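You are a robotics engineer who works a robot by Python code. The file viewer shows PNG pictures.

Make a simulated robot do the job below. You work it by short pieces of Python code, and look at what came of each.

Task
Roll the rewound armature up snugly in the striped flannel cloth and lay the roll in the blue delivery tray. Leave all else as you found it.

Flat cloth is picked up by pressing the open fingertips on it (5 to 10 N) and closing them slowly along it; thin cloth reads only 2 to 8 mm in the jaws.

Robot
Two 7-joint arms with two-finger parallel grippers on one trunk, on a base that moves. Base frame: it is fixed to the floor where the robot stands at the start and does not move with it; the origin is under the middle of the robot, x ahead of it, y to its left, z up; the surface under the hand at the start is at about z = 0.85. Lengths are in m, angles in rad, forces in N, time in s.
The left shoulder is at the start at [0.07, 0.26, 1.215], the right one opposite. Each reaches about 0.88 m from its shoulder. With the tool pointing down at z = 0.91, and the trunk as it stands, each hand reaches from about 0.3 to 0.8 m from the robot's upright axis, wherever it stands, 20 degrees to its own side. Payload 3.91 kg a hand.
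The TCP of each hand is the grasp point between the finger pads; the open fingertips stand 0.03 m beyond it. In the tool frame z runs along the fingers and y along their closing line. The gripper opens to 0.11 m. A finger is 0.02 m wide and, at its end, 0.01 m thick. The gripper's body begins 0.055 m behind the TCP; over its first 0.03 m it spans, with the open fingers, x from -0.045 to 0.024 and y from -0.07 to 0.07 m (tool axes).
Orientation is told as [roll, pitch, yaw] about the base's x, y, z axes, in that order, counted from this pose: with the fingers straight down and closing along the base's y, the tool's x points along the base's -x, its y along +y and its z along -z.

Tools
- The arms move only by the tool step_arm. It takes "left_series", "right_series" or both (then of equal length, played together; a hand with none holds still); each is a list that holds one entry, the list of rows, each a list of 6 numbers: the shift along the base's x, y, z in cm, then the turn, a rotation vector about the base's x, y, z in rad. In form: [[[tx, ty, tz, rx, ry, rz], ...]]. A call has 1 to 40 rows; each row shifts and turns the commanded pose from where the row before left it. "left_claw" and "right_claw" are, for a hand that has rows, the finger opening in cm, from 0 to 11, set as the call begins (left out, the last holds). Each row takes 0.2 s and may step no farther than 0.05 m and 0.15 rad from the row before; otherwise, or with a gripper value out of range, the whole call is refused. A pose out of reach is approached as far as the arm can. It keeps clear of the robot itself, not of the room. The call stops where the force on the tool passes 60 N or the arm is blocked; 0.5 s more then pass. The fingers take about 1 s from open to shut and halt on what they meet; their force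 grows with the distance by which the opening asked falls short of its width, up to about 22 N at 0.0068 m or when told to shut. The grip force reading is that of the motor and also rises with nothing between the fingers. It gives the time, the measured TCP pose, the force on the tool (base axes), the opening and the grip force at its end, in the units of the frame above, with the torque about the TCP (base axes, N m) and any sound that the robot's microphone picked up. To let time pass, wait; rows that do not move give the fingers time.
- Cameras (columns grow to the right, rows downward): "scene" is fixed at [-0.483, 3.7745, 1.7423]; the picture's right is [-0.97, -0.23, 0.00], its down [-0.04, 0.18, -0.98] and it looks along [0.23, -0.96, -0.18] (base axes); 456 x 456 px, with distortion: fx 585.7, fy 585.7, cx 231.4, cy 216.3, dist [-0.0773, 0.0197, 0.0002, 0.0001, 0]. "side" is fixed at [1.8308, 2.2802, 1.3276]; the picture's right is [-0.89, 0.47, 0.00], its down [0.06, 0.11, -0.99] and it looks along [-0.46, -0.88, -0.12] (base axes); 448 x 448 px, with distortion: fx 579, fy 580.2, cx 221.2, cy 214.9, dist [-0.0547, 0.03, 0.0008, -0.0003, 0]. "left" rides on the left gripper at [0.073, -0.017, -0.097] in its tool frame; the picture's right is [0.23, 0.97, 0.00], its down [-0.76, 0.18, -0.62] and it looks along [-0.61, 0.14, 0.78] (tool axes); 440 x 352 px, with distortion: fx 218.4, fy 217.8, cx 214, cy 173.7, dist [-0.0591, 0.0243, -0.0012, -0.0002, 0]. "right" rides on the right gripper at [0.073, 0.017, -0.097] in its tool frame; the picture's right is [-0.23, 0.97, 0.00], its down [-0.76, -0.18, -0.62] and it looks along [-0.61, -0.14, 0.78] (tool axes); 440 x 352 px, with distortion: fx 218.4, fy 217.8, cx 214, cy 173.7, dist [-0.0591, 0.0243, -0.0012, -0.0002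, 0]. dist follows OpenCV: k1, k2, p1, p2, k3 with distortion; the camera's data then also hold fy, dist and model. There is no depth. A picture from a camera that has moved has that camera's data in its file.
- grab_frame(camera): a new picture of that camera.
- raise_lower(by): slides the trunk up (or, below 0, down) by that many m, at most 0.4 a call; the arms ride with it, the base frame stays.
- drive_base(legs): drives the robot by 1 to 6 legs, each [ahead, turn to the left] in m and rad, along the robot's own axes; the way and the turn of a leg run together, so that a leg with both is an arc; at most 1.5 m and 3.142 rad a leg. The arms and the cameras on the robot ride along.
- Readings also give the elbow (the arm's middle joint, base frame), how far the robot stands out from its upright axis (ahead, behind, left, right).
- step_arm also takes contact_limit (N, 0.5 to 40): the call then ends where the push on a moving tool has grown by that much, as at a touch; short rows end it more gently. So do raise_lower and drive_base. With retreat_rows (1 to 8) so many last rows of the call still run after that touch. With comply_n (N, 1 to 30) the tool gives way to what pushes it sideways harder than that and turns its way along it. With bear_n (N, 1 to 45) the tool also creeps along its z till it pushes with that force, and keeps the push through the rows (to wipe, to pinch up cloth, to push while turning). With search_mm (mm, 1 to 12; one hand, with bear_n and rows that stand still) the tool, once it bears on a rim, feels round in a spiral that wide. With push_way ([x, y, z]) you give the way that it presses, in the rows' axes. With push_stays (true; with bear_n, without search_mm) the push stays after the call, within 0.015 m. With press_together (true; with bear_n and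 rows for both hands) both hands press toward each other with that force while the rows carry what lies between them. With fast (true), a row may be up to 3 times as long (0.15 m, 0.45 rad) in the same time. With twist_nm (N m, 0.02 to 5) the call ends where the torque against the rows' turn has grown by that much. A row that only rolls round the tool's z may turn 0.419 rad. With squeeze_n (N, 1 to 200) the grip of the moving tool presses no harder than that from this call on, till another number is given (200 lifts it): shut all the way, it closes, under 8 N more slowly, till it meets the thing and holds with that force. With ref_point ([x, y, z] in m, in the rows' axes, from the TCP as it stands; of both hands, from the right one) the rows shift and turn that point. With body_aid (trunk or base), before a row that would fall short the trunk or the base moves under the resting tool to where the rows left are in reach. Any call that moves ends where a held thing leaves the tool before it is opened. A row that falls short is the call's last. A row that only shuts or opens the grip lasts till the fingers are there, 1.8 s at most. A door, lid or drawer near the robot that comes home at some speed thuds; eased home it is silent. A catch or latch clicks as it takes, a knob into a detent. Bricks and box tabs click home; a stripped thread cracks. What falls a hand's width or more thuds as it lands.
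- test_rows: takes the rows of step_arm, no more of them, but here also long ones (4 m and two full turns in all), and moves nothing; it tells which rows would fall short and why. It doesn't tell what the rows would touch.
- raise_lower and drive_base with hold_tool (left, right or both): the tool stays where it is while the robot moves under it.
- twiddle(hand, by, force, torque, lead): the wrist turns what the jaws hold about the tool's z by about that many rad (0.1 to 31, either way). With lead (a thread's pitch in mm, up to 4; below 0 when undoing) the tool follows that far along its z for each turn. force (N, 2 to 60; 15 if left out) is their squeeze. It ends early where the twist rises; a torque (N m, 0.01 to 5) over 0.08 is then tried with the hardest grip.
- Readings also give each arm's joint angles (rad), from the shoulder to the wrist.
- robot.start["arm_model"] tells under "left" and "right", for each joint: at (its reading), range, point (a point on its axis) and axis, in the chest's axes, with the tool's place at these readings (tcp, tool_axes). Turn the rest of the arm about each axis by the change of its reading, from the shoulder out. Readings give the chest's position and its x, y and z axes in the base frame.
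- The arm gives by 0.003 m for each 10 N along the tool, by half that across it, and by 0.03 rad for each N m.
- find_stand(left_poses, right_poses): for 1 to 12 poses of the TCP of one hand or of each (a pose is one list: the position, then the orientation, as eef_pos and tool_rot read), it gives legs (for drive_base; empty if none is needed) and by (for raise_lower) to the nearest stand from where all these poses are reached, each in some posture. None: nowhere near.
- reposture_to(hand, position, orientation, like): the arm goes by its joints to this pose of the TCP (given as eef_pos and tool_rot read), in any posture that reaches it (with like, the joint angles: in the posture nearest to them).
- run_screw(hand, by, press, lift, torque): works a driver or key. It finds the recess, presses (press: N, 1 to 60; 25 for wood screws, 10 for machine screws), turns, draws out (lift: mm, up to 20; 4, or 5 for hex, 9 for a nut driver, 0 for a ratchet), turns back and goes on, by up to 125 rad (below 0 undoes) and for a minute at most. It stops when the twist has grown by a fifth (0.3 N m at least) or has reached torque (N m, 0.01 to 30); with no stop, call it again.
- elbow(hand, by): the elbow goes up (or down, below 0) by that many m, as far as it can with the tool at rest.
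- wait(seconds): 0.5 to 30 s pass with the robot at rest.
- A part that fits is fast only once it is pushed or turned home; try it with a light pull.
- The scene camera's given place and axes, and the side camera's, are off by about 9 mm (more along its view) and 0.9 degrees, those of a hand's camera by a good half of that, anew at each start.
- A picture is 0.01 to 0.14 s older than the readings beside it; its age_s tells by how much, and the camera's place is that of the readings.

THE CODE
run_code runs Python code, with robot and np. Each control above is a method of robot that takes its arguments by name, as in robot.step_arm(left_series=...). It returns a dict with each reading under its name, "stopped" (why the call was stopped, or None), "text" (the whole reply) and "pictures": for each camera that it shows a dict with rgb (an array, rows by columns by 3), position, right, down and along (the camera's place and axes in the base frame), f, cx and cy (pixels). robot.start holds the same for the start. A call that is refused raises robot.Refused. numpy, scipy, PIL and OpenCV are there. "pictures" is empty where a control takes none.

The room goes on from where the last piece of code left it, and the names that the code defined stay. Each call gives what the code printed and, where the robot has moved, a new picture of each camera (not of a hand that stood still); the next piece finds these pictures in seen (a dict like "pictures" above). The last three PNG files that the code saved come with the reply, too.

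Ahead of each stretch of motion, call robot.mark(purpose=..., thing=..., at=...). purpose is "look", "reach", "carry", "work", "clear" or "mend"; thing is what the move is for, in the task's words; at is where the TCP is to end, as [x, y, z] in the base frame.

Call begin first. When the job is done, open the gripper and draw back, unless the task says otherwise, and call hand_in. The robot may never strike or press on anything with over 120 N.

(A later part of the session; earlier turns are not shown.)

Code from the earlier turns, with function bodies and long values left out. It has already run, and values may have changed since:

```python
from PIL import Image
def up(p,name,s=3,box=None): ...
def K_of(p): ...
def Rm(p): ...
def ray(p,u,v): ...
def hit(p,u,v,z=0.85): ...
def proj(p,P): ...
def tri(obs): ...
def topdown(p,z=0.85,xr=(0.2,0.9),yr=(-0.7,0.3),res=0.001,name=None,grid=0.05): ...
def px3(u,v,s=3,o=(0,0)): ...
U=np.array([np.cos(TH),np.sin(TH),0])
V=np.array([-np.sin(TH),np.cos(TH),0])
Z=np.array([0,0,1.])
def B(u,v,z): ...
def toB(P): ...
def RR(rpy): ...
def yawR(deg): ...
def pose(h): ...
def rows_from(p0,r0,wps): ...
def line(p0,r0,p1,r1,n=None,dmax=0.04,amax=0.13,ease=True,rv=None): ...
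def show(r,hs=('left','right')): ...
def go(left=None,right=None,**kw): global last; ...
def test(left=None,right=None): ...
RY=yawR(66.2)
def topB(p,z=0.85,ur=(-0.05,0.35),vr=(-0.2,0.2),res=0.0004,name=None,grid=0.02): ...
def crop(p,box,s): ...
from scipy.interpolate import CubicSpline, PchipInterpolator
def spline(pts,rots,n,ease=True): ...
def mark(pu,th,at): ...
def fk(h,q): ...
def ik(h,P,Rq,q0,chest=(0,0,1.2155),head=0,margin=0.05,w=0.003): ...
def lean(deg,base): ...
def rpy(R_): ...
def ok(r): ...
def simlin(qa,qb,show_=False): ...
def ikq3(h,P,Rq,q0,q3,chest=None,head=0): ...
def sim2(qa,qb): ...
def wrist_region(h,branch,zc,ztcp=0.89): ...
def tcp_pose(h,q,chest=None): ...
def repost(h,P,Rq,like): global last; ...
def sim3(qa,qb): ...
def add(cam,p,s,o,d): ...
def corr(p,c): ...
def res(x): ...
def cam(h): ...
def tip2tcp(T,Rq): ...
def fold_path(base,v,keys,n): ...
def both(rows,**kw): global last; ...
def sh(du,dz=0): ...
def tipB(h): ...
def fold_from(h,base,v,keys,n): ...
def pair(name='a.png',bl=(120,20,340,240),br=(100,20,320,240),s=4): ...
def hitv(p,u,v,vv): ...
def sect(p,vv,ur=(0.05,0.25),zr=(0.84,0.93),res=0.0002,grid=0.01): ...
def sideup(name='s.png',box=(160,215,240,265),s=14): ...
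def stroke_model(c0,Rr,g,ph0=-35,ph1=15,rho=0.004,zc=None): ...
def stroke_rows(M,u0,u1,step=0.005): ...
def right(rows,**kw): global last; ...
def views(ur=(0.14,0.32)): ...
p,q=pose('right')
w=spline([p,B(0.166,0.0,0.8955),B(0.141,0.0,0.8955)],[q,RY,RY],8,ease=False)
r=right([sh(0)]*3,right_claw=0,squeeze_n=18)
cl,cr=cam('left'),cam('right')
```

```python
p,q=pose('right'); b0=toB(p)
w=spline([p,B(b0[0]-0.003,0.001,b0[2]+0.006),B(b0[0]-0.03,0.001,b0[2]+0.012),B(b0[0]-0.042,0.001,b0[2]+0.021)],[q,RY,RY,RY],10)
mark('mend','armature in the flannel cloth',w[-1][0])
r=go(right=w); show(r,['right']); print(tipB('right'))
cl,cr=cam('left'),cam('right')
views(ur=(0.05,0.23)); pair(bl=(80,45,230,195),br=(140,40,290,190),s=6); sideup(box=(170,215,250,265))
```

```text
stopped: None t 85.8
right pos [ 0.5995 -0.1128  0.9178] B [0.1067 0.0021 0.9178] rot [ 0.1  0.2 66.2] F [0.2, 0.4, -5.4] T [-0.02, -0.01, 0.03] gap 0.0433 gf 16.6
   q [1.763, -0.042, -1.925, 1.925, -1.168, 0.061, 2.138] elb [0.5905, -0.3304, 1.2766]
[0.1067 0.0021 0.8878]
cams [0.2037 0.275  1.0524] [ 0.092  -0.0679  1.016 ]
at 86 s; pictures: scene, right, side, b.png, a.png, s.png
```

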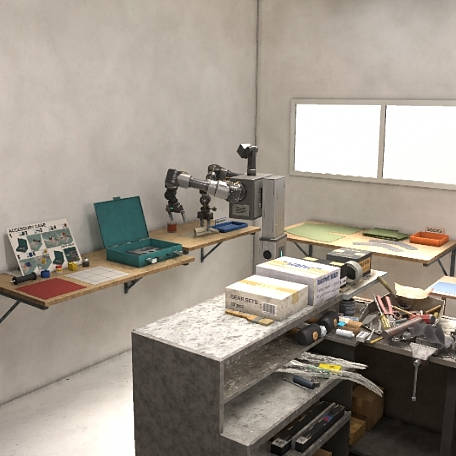

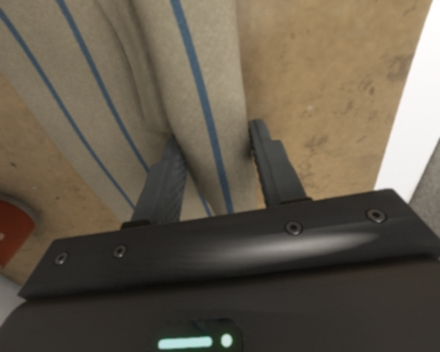

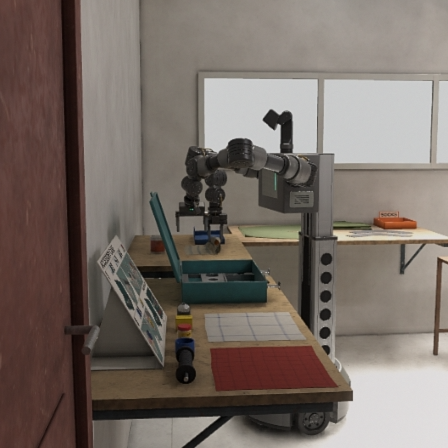

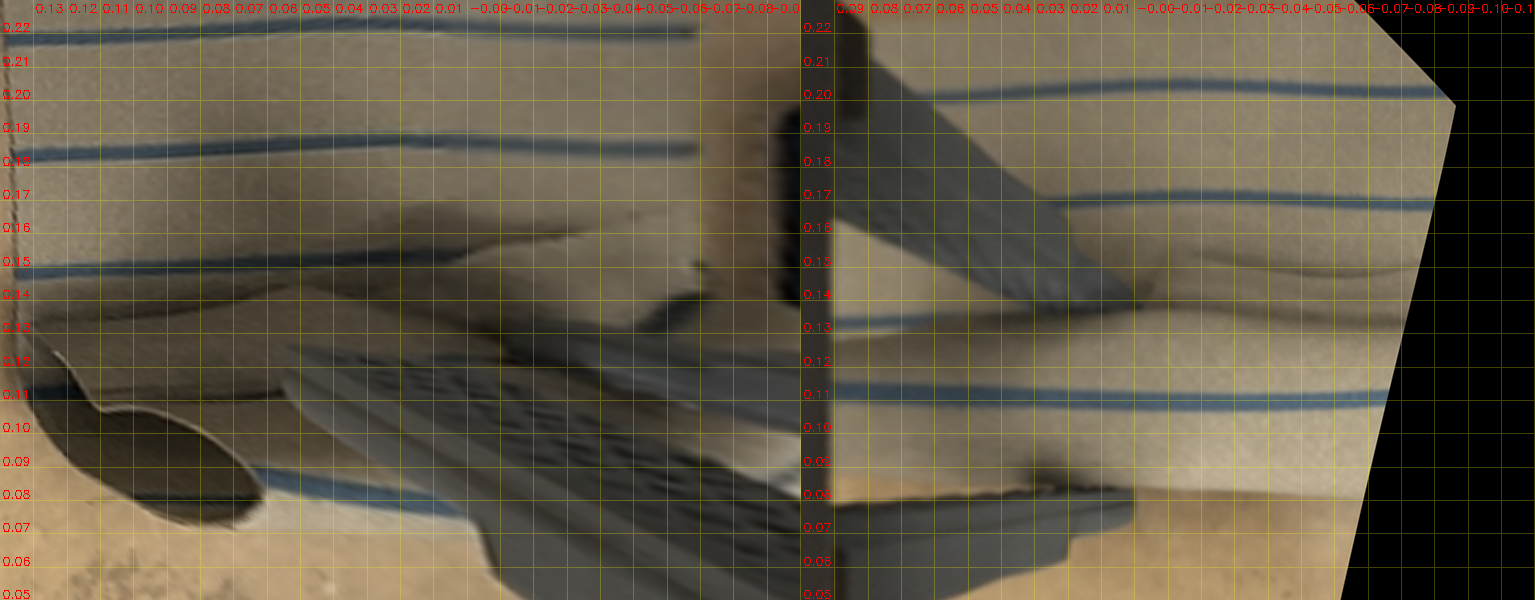

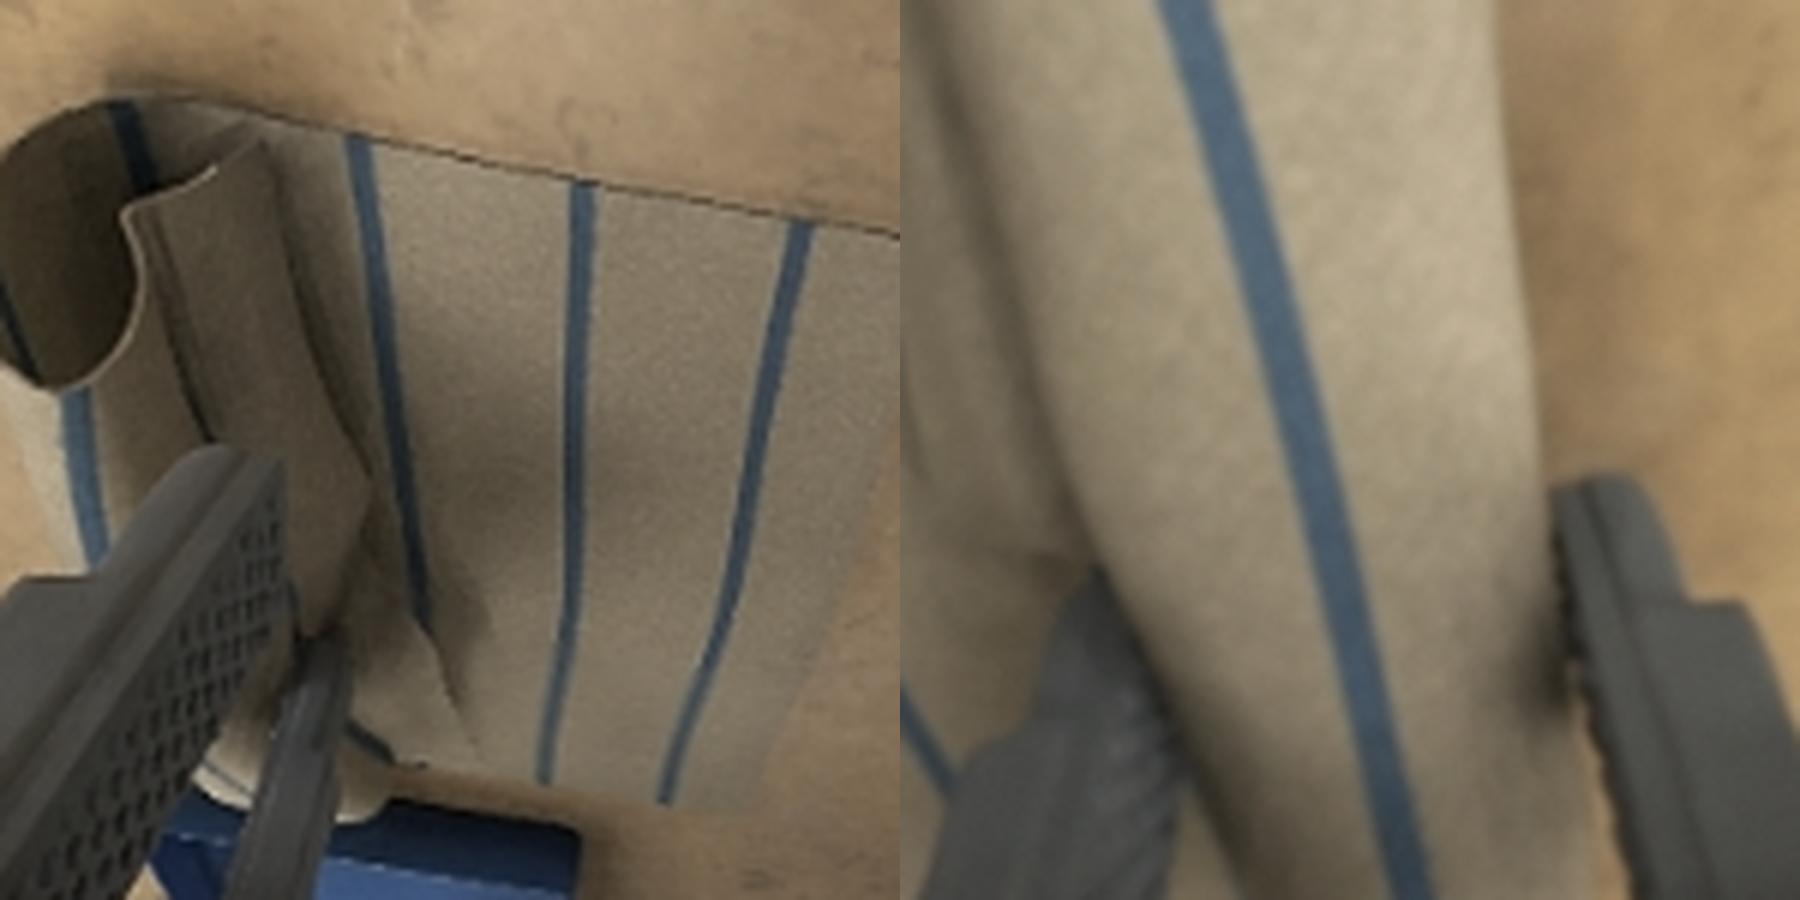

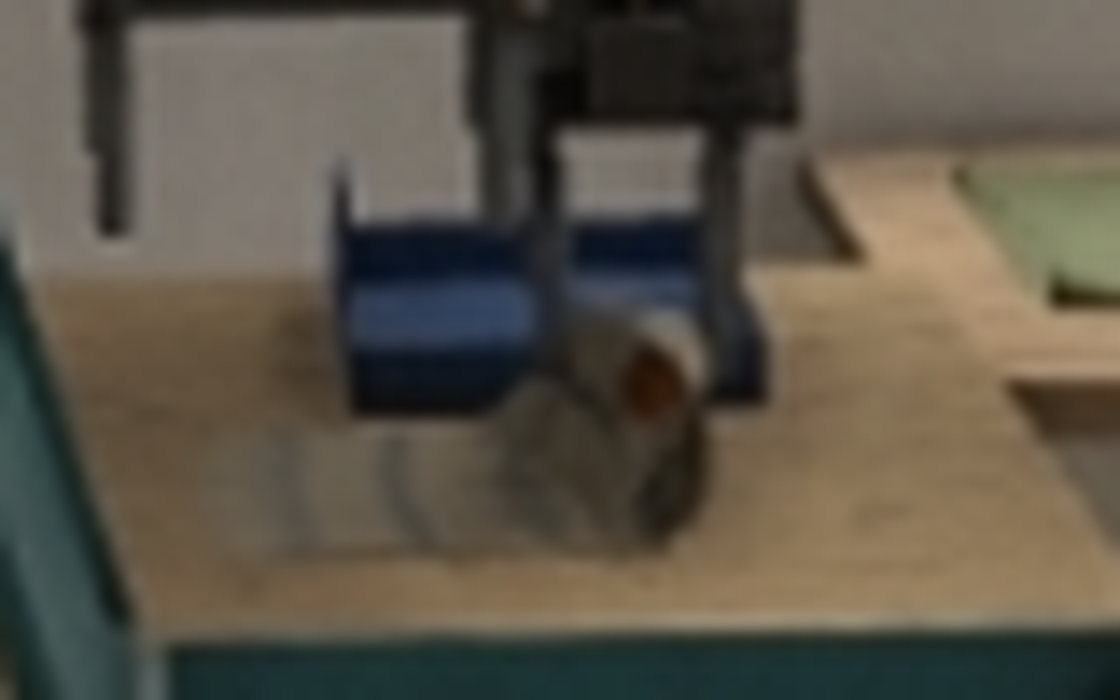

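```python
DC=0.0235
def axis_now():
    p,q=pose('right'); return toB(p-q.apply([0,0,DC]))
def lean_now():
    p,q=pose('right'); d=q.apply([0,0,1.]); return np.degrees(np.arctan2(d@U,d[2]))
def axis_path(keys,n,v=None,base=None,ease=True):
    base=RY if base is None else base
    a=axis_now(); v=a[1] if v is None else v
    K=np.array([(a[0],a[2],lean_now(),a[1])]+[tuple(k)+(v,) for k in keys])
    d=np.r_[0,np.cumsum(np.linalg.norm(np.diff(K[:,:2],axis=0),axis=1)+np.abs(np.diff(K[:,2]))*0.0007+1e-6)]; d/=d[-1]
    f=PchipInterpolator(d,K); out=[]
    for i in range(1,n+1):
        t=i/n
        if ease: t=min(1,0.4*t+0.6*(3*t*t-2*t**3))
        u,z,an,vv=f(t); Rq=lean(an,base); out.append((B(u,vv,z)+Rq.apply([0,0,DC]),Rq))
    return out
a=axis_now(); print(a,lean_now())
w=axis_path([(a[0]+0.004,a[2]+0.002,50)],11,v=0.004)
if ok(test(right=w)):
    mark('work','armature in the flannel cloth',w[-1][0])
    r=go(right=w); show(r,['right']); print(axis_now(),lean_now())
cl,cr=cam('left'),cam('right')
views(ur=(0.05,0.23)); pair(bl=(65,45,235,205),br=(120,0,290,160),s=5); sideup(box=(170,215,250,265))
```

```text
[0.1067 0.0021 0.8943] 0.057194263754467595
every row is in reach
stopped: stopped in row 11 (right hand): the held thing left the tool; the commanded pose is now the measured one t 88.4
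right pos [ 0.6178 -0.1205  0.9152] B [0.1266 0.0025 0.9152] rot [44.5 -0.2 65.9] F [-0.1, 0.5, -0.4] T [0.0, -0.03, -0.01] gap 0.0176 gf 0.1
   q [1.611, -0.028, -2.014, 1.285, -1.189, 0.937, 1.511] elb [0.5963, -0.3348, 1.2143]
[0.1101 0.0026 0.8984] 44.51825794925398
cams [0.2036 0.2753 1.0522] [ 0.1873 -0.0677  0.9941]
at 89 s; pictures: scene, right, side, b.png, a.png, s.png
```

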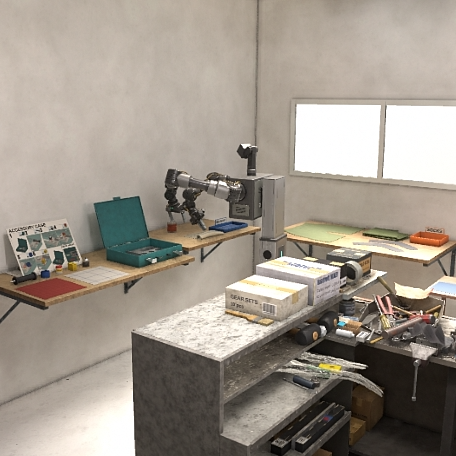

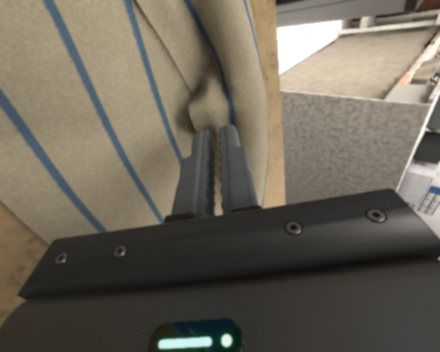

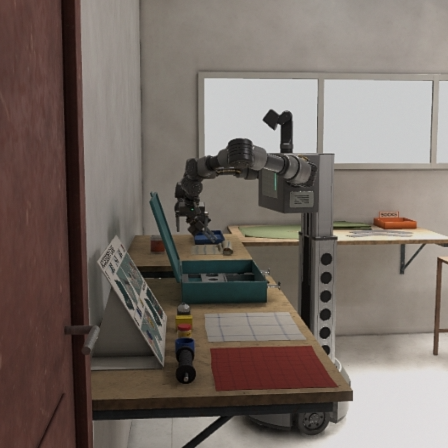

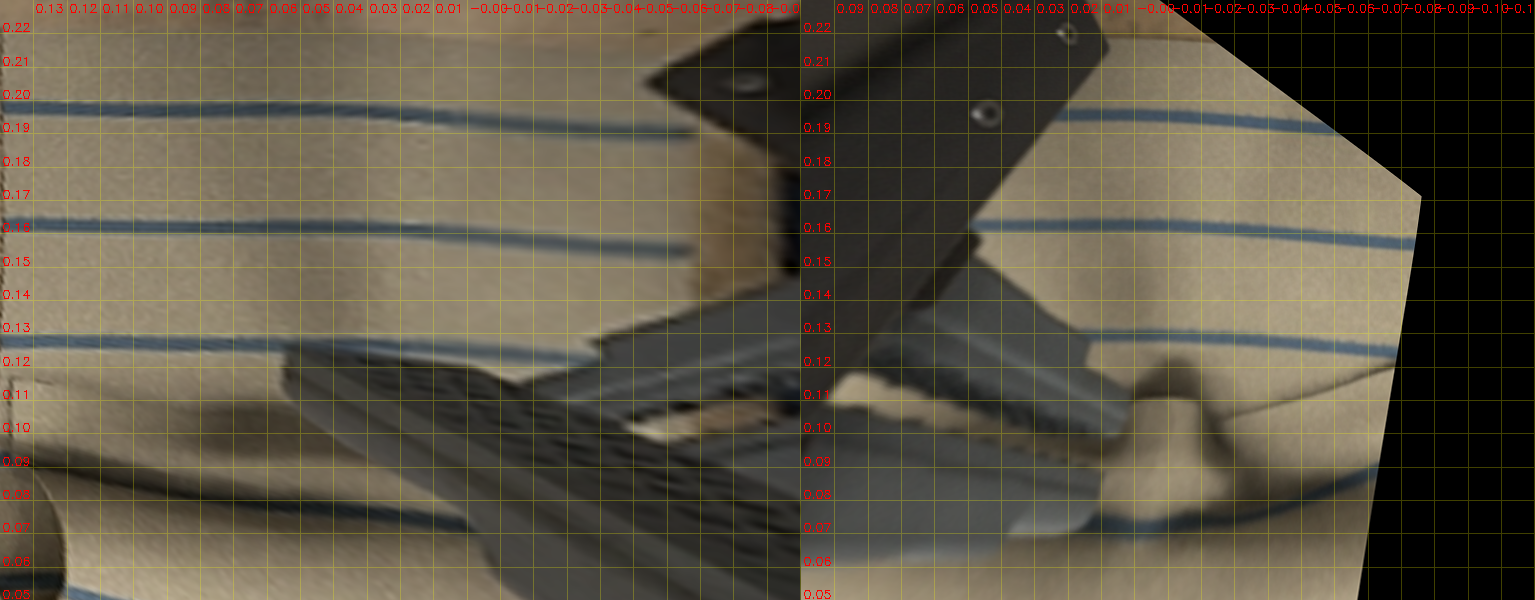

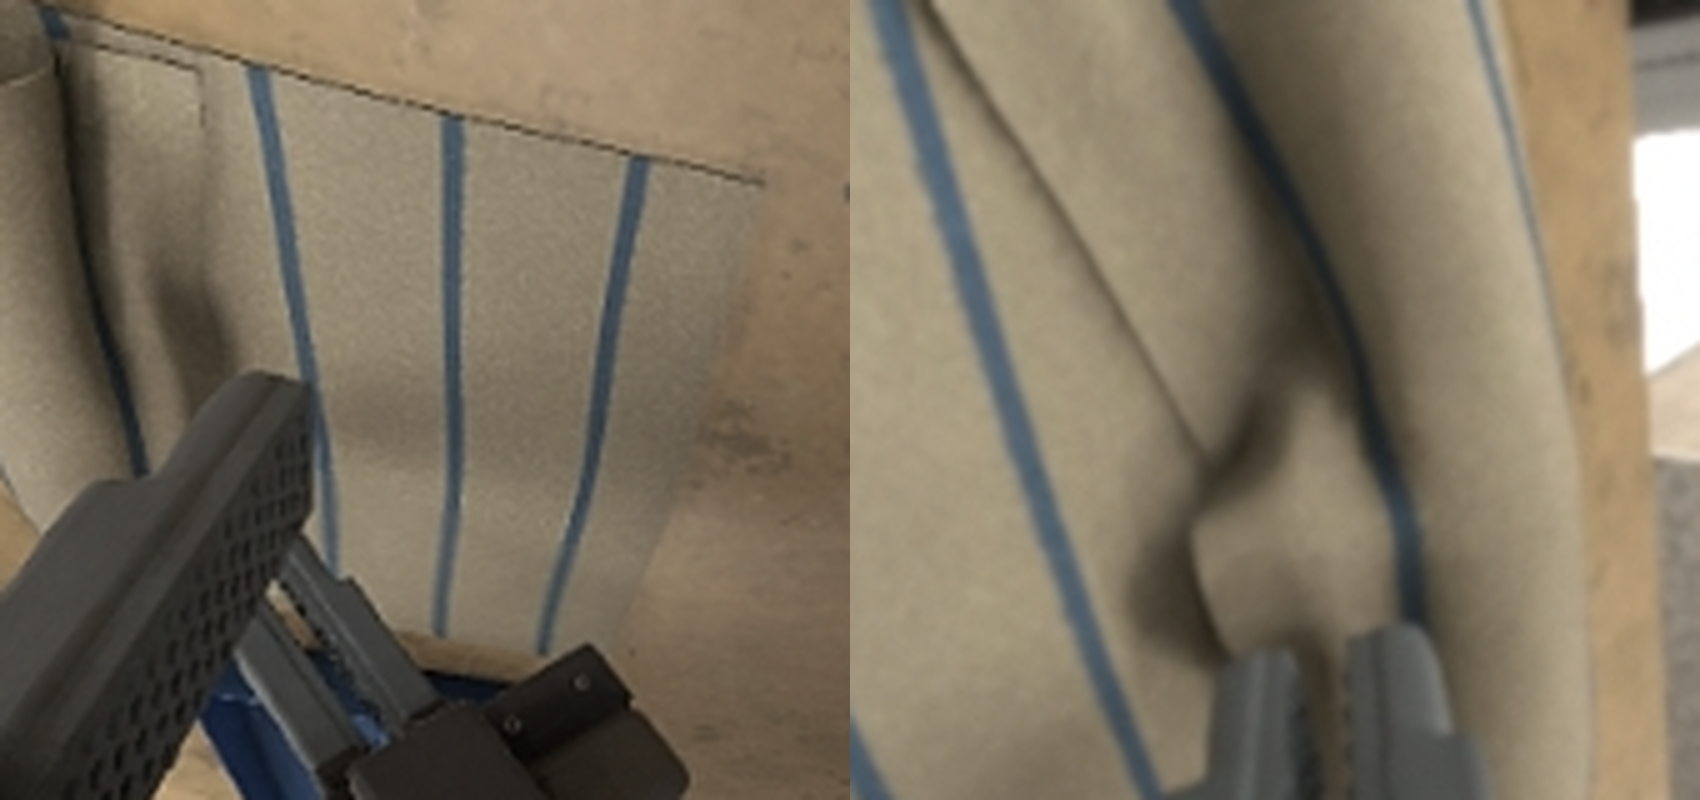

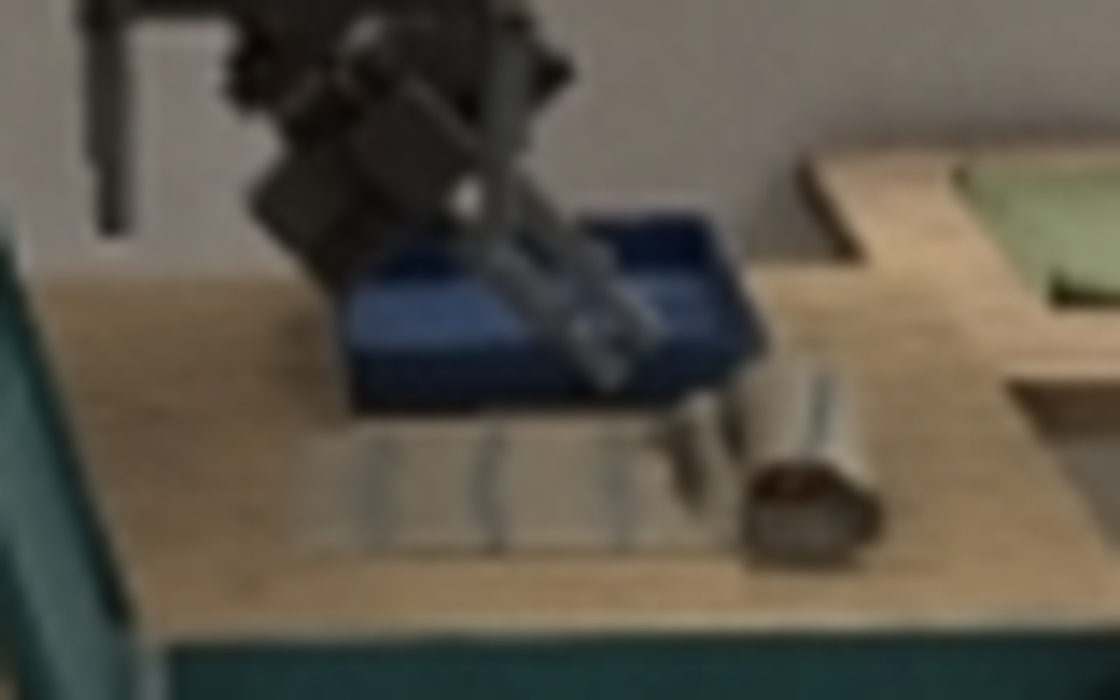

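```python
print(r['text'][-500:])
cl,cr=cam('left'),cam('right')
a=topB(cr,z=0.852,ur=(-0.03,0.25),vr=(-0.14,0.14),res=0.0004,grid=0.02); b=topB(cl,z=0.852,ur=(-0.03,0.25),vr=(-0.14,0.14),res=0.0004,grid=0.02)
Image.fromarray(np.hstack([b,a])).save('b.png')
Image.fromarray(np.hstack([crop(cl,(0,10,200,220),4),crop(cr,(120,0,320,210),4)])).save('a.png')
up(robot.grab_frame(camera='scene')['pictures']['scene'],'s.png',14,(165,205,245,250))
```

```text
85, -1.189, 0.937, 1.511]
right_elbow: [0.5963, -0.3348, 1.2143]
right joints allow a turn about the tool's z of: [1.571, -5.061]
trunk travel left (down, up): [-0.724, 0.216]
robot x, y, heading: [0.2086, -0.0272, -0.221]
stands out: [0.619, 0.284, 0.49, 0.325]
chest position: [0.2072, -0.0242, 1.2135]
chest axes: [[0.9757, -0.2189, 0.0004], [0.2189, 0.9757, 0.0005], [-0.0005, -0.0004, 1.0]]
stopped in row 11 (right hand): the held thing left the tool; the commanded pose is now the measured one
at 89 s; pictures: b.png, a.png, s.png
```

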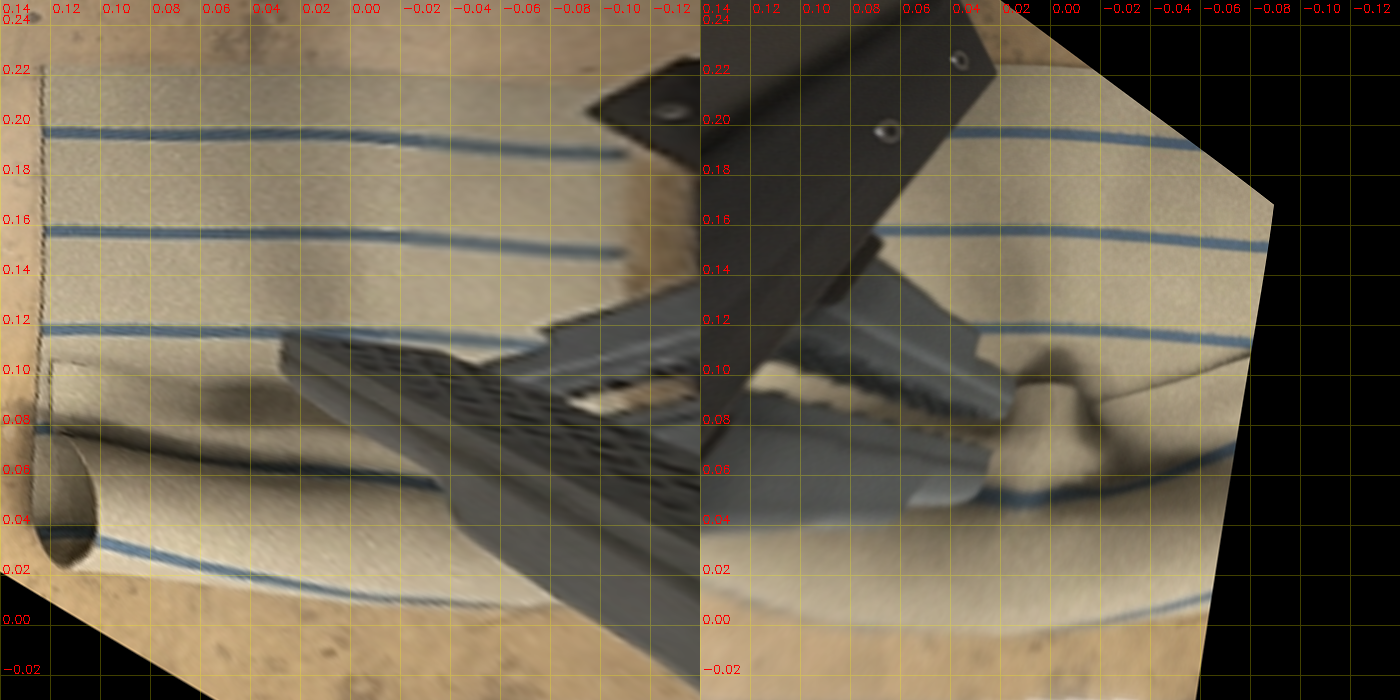

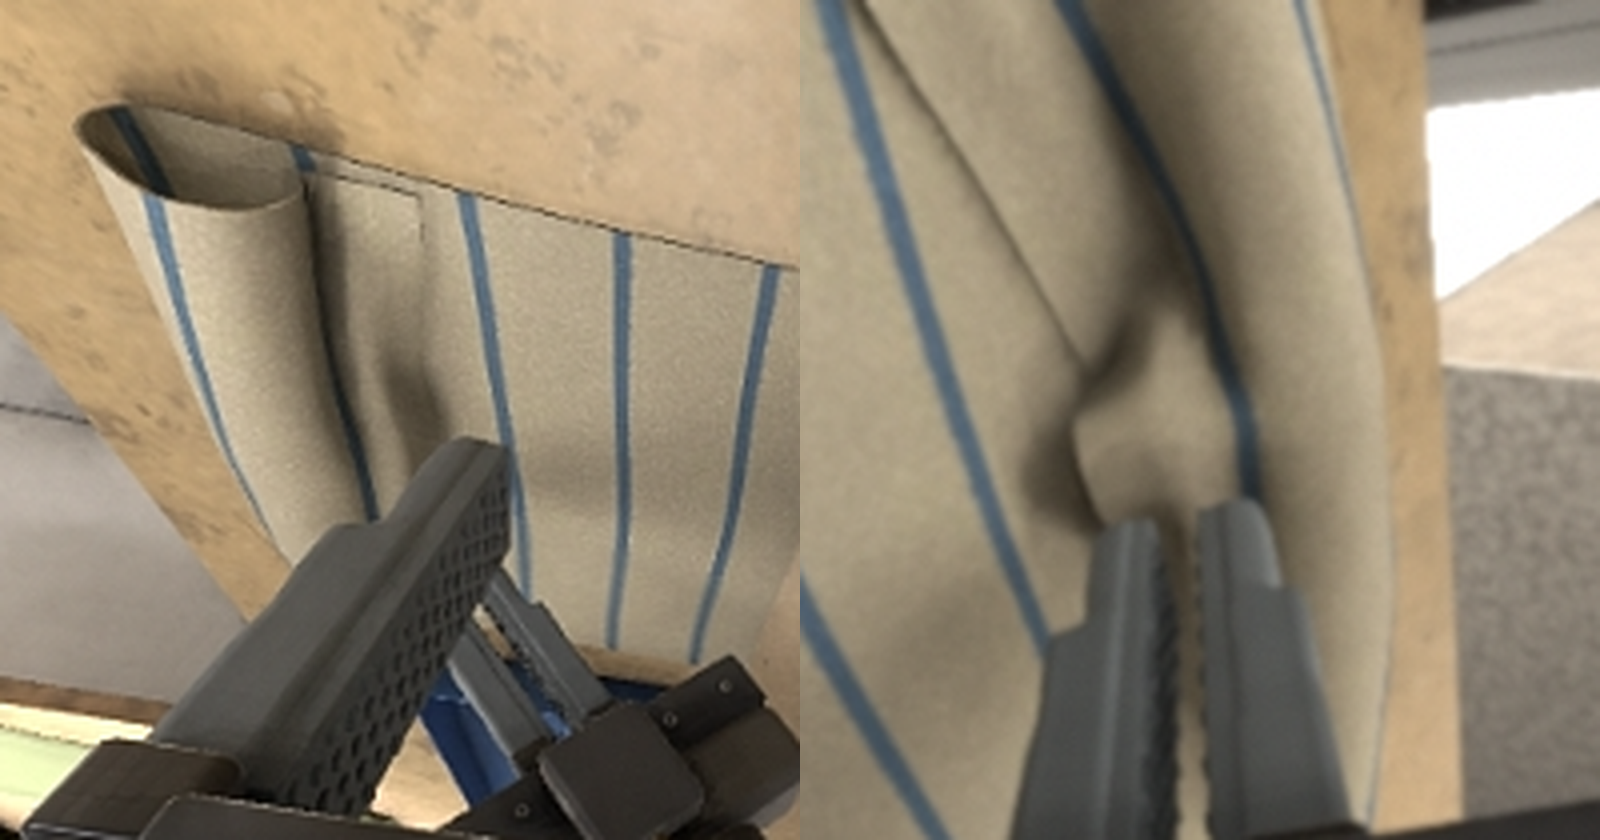

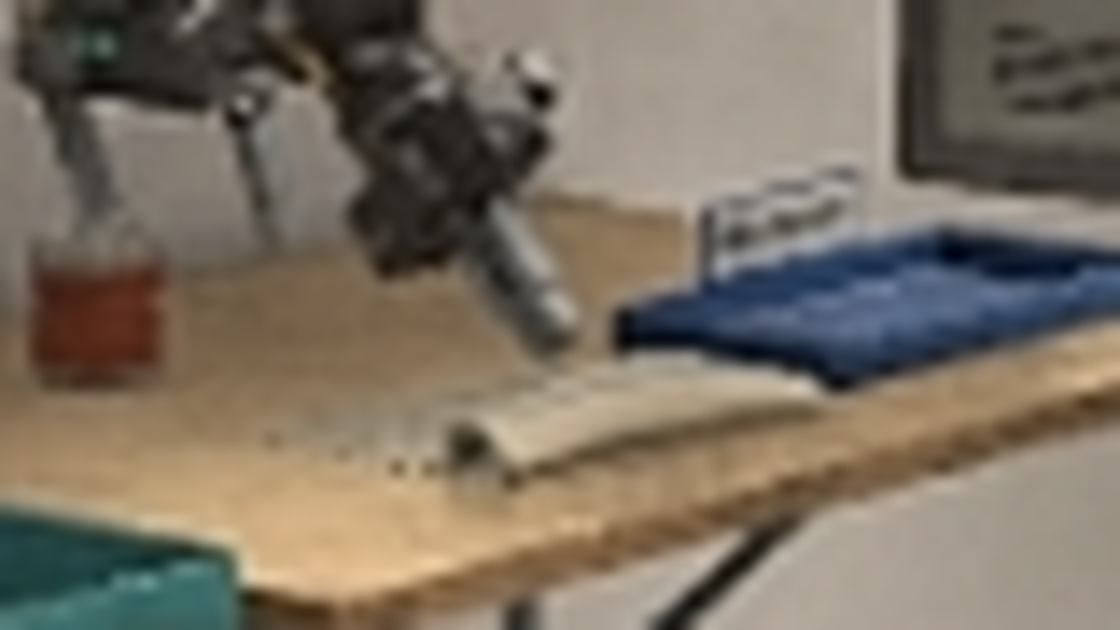

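```python
p,q=pose('right')
w=spline([p,B(0.095,0.004,0.94),B(0.050,0.004,0.942),B(0.036,0.004,0.933)],[q,lean(28,RY),lean(6,RY),RY],11)
if ok(test(right=w)):
    mark('mend','armature in the flannel cloth',B(0.034,0.004,0.922))
    r=go(right=w,right_claw=1.8,squeeze_n=200); show(r,['right']); print(tipB('right'))
cl,cr=cam('left'),cam('right')
views(ur=(0.0,0.18)); pair(bl=(0,10,200,220),br=(100,0,300,210),s=4); sideup(box=(180,215,260,265))
```

```text
every row is in reach
stopped: None t 91.4
right pos [ 0.5359 -0.0805  0.9332] B [0.0355 0.006  0.9332] rot [-0.1 -0.3 66.5] F [0.2, 0.4, 0.3] T [-0.01, -0.02, -0.01] gap 0.0176 gf 0.0
   q [1.801, -0.136, -1.862, 2.11, -1.178, 0.03, 2.412] elb [0.59, -0.2925, 1.2897]
[0.0355 0.0062 0.9032]
cams [0.2032 0.2752 1.0526] [ 0.0204 -0.0646  1.0318]
at 91 s; pictures: scene, right, side, b.png, a.png, s.png
```

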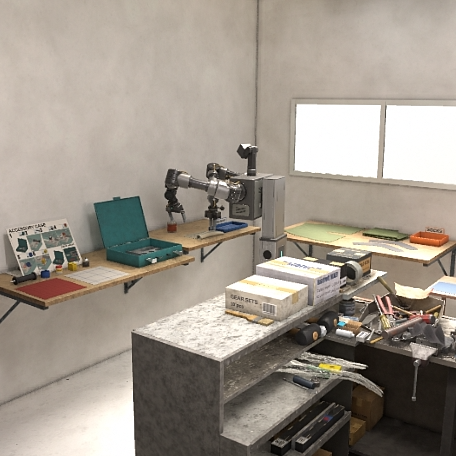

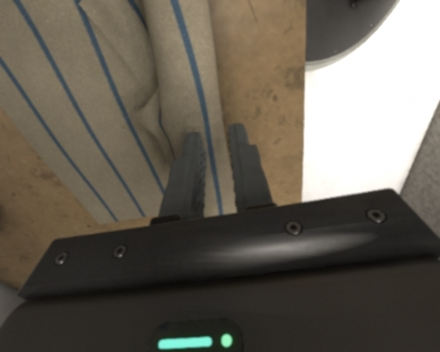

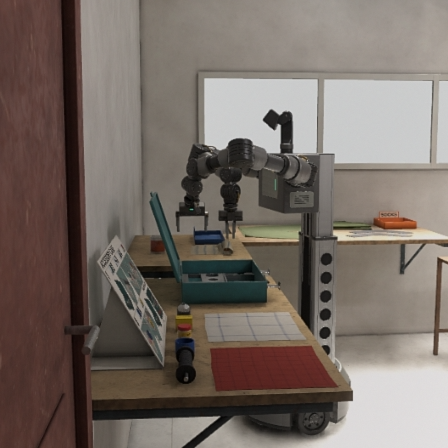

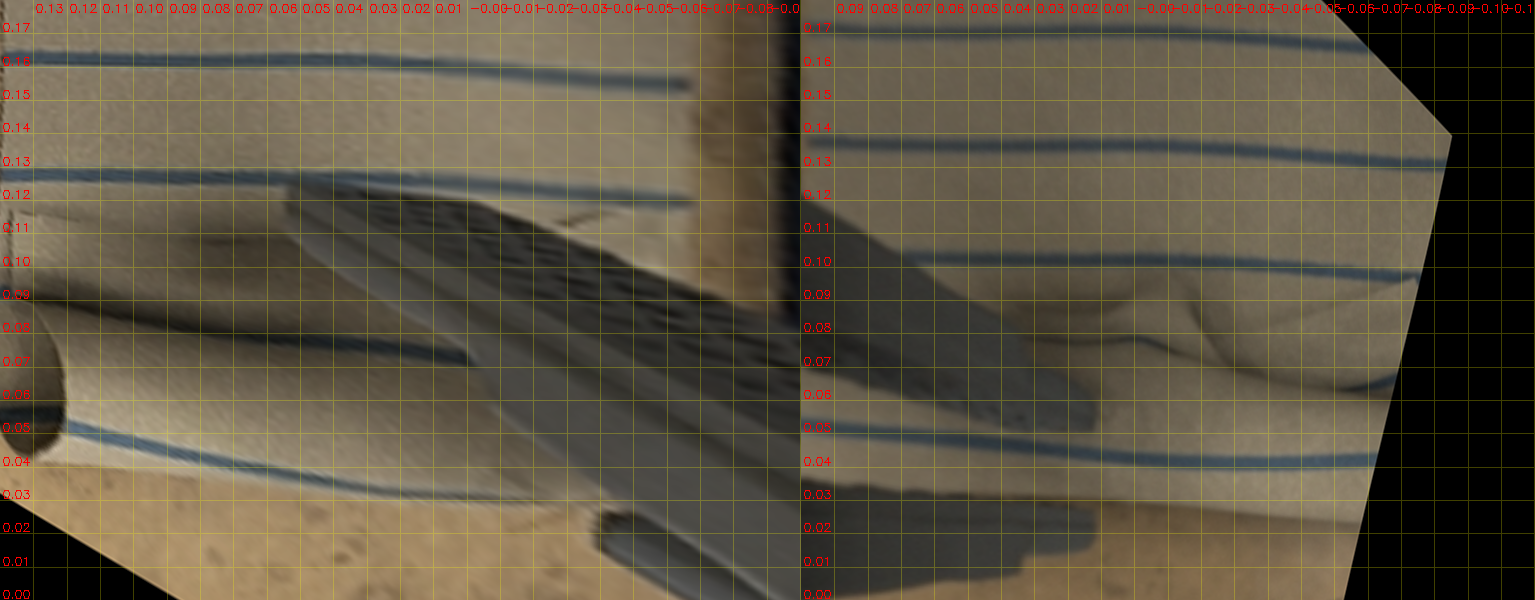

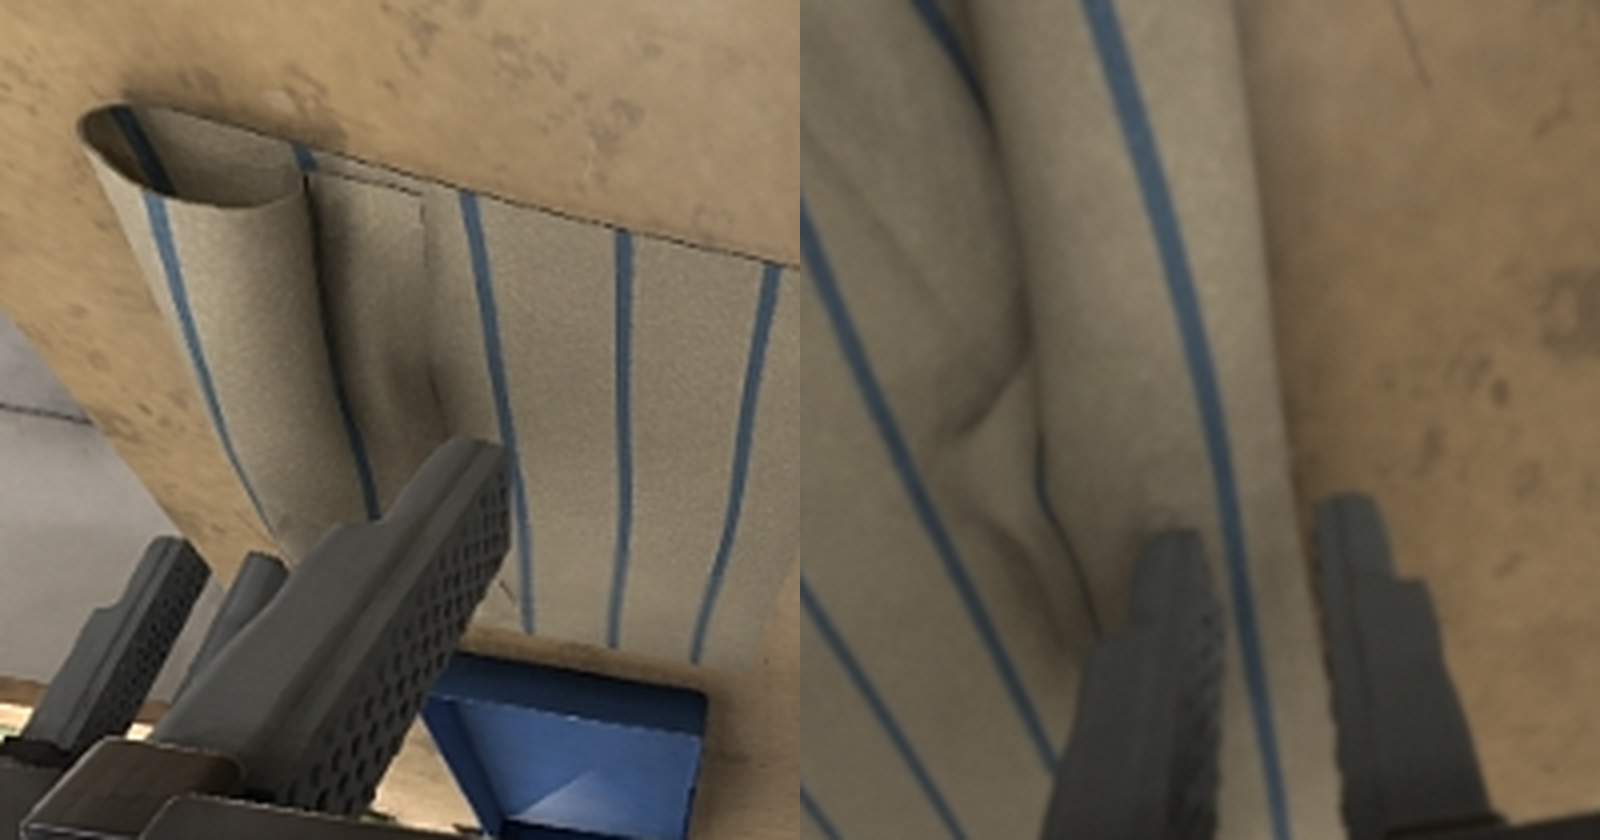

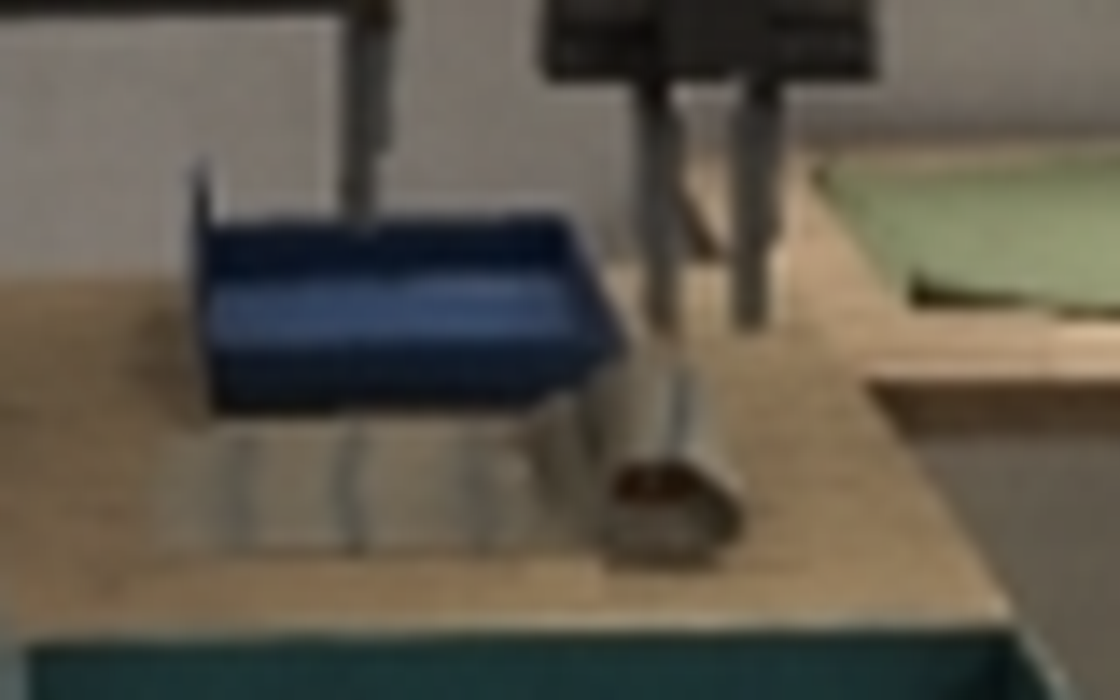

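```python
RY2=yawR(64.5); U2=U-0.03*V; U2/=np.linalg.norm(U2)
def sh2(du,dz=0): return [float(x) for x in (du*U2+dz*Z)*100]+[0,0,0]
def srows(M,u0,u1,step=0.005):
    n=max(1,int(round(abs(u1-u0)/step))); us=np.linspace(u0,u1,n+1); zs=np.interp(us,M[:,0],M[:,1])
    return [sh2(a,b) for a,b in zip(np.diff(us),np.diff(zs))]
M=stroke_model(0.052,0.0215,0.0178,ph0=-24,ph1=4); print(M[0],M[-1])
p,q=pose('right')
r=go(right=line(p,q,B(M[0,0],0.005,M[0,1]+0.03+0.002),RY2,n=3))
mark('work','armature in the flannel cloth',B(M[-1,0],0.002,0.924))
r=right([sh(0)]*4,bear_n=4); show(r,['right']); print(tipB('right'),r.get('right_mean force'))
if abs(tipB('right')[2]-M[0,1])<0.004 and r['right_ft_force'][2]>1.5:
    r=right(srows(M,M[0,0],M[-1,0]),bear_n=5); show(r,['right']); print(tipB('right'))
cl,cr=cam('left'),cam('right')
views(ur=(0.02,0.20)); pair(bl=(40,20,240,220),br=(100,0,300,200),s=4); sideup(box=(170,215,250,265))
```

```text
[0.0267 0.8918 0.052  0.    ] [0.1115 0.8939 0.0948 1.9913]
stopped: None t 93.5
right pos [ 0.5274 -0.0786  0.9201] B [0.0269 0.0043 0.9201] rot [-0.1  0.3 64.3] F [-1.4, 0.5, 4.0] T [0.01, -0.03, -0.01] gap 0.0175 gf 0.1
   q [1.77, -0.161, -1.88, 2.112, -1.183, 0.003, 2.468] elb [0.5943, -0.2851, 1.2765]
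[0.027  0.0042 0.8901] [-0.56, 0.14, 1.33]
stopped: None t 97.3
right pos [ 0.6047 -0.1156  0.9237] B [0.1126 0.0017 0.9237] rot [ 0.2  0.3 64.3] F [-0.5, -0.3, 6.4] T [0.09, 0.09, -0.02] gap 0.018 gf 0.4
   q [1.773, -0.037, -1.918, 1.911, -1.173, 0.08, 2.155] elb [0.5938, -0.3318, 1.281]
[0.1125 0.0015 0.8937]
cams [0.2029 0.2749 1.0528] [ 0.0954 -0.0655  1.0223]
at 97 s; pictures: scene, right, side, b.png, a.png, s.png
```

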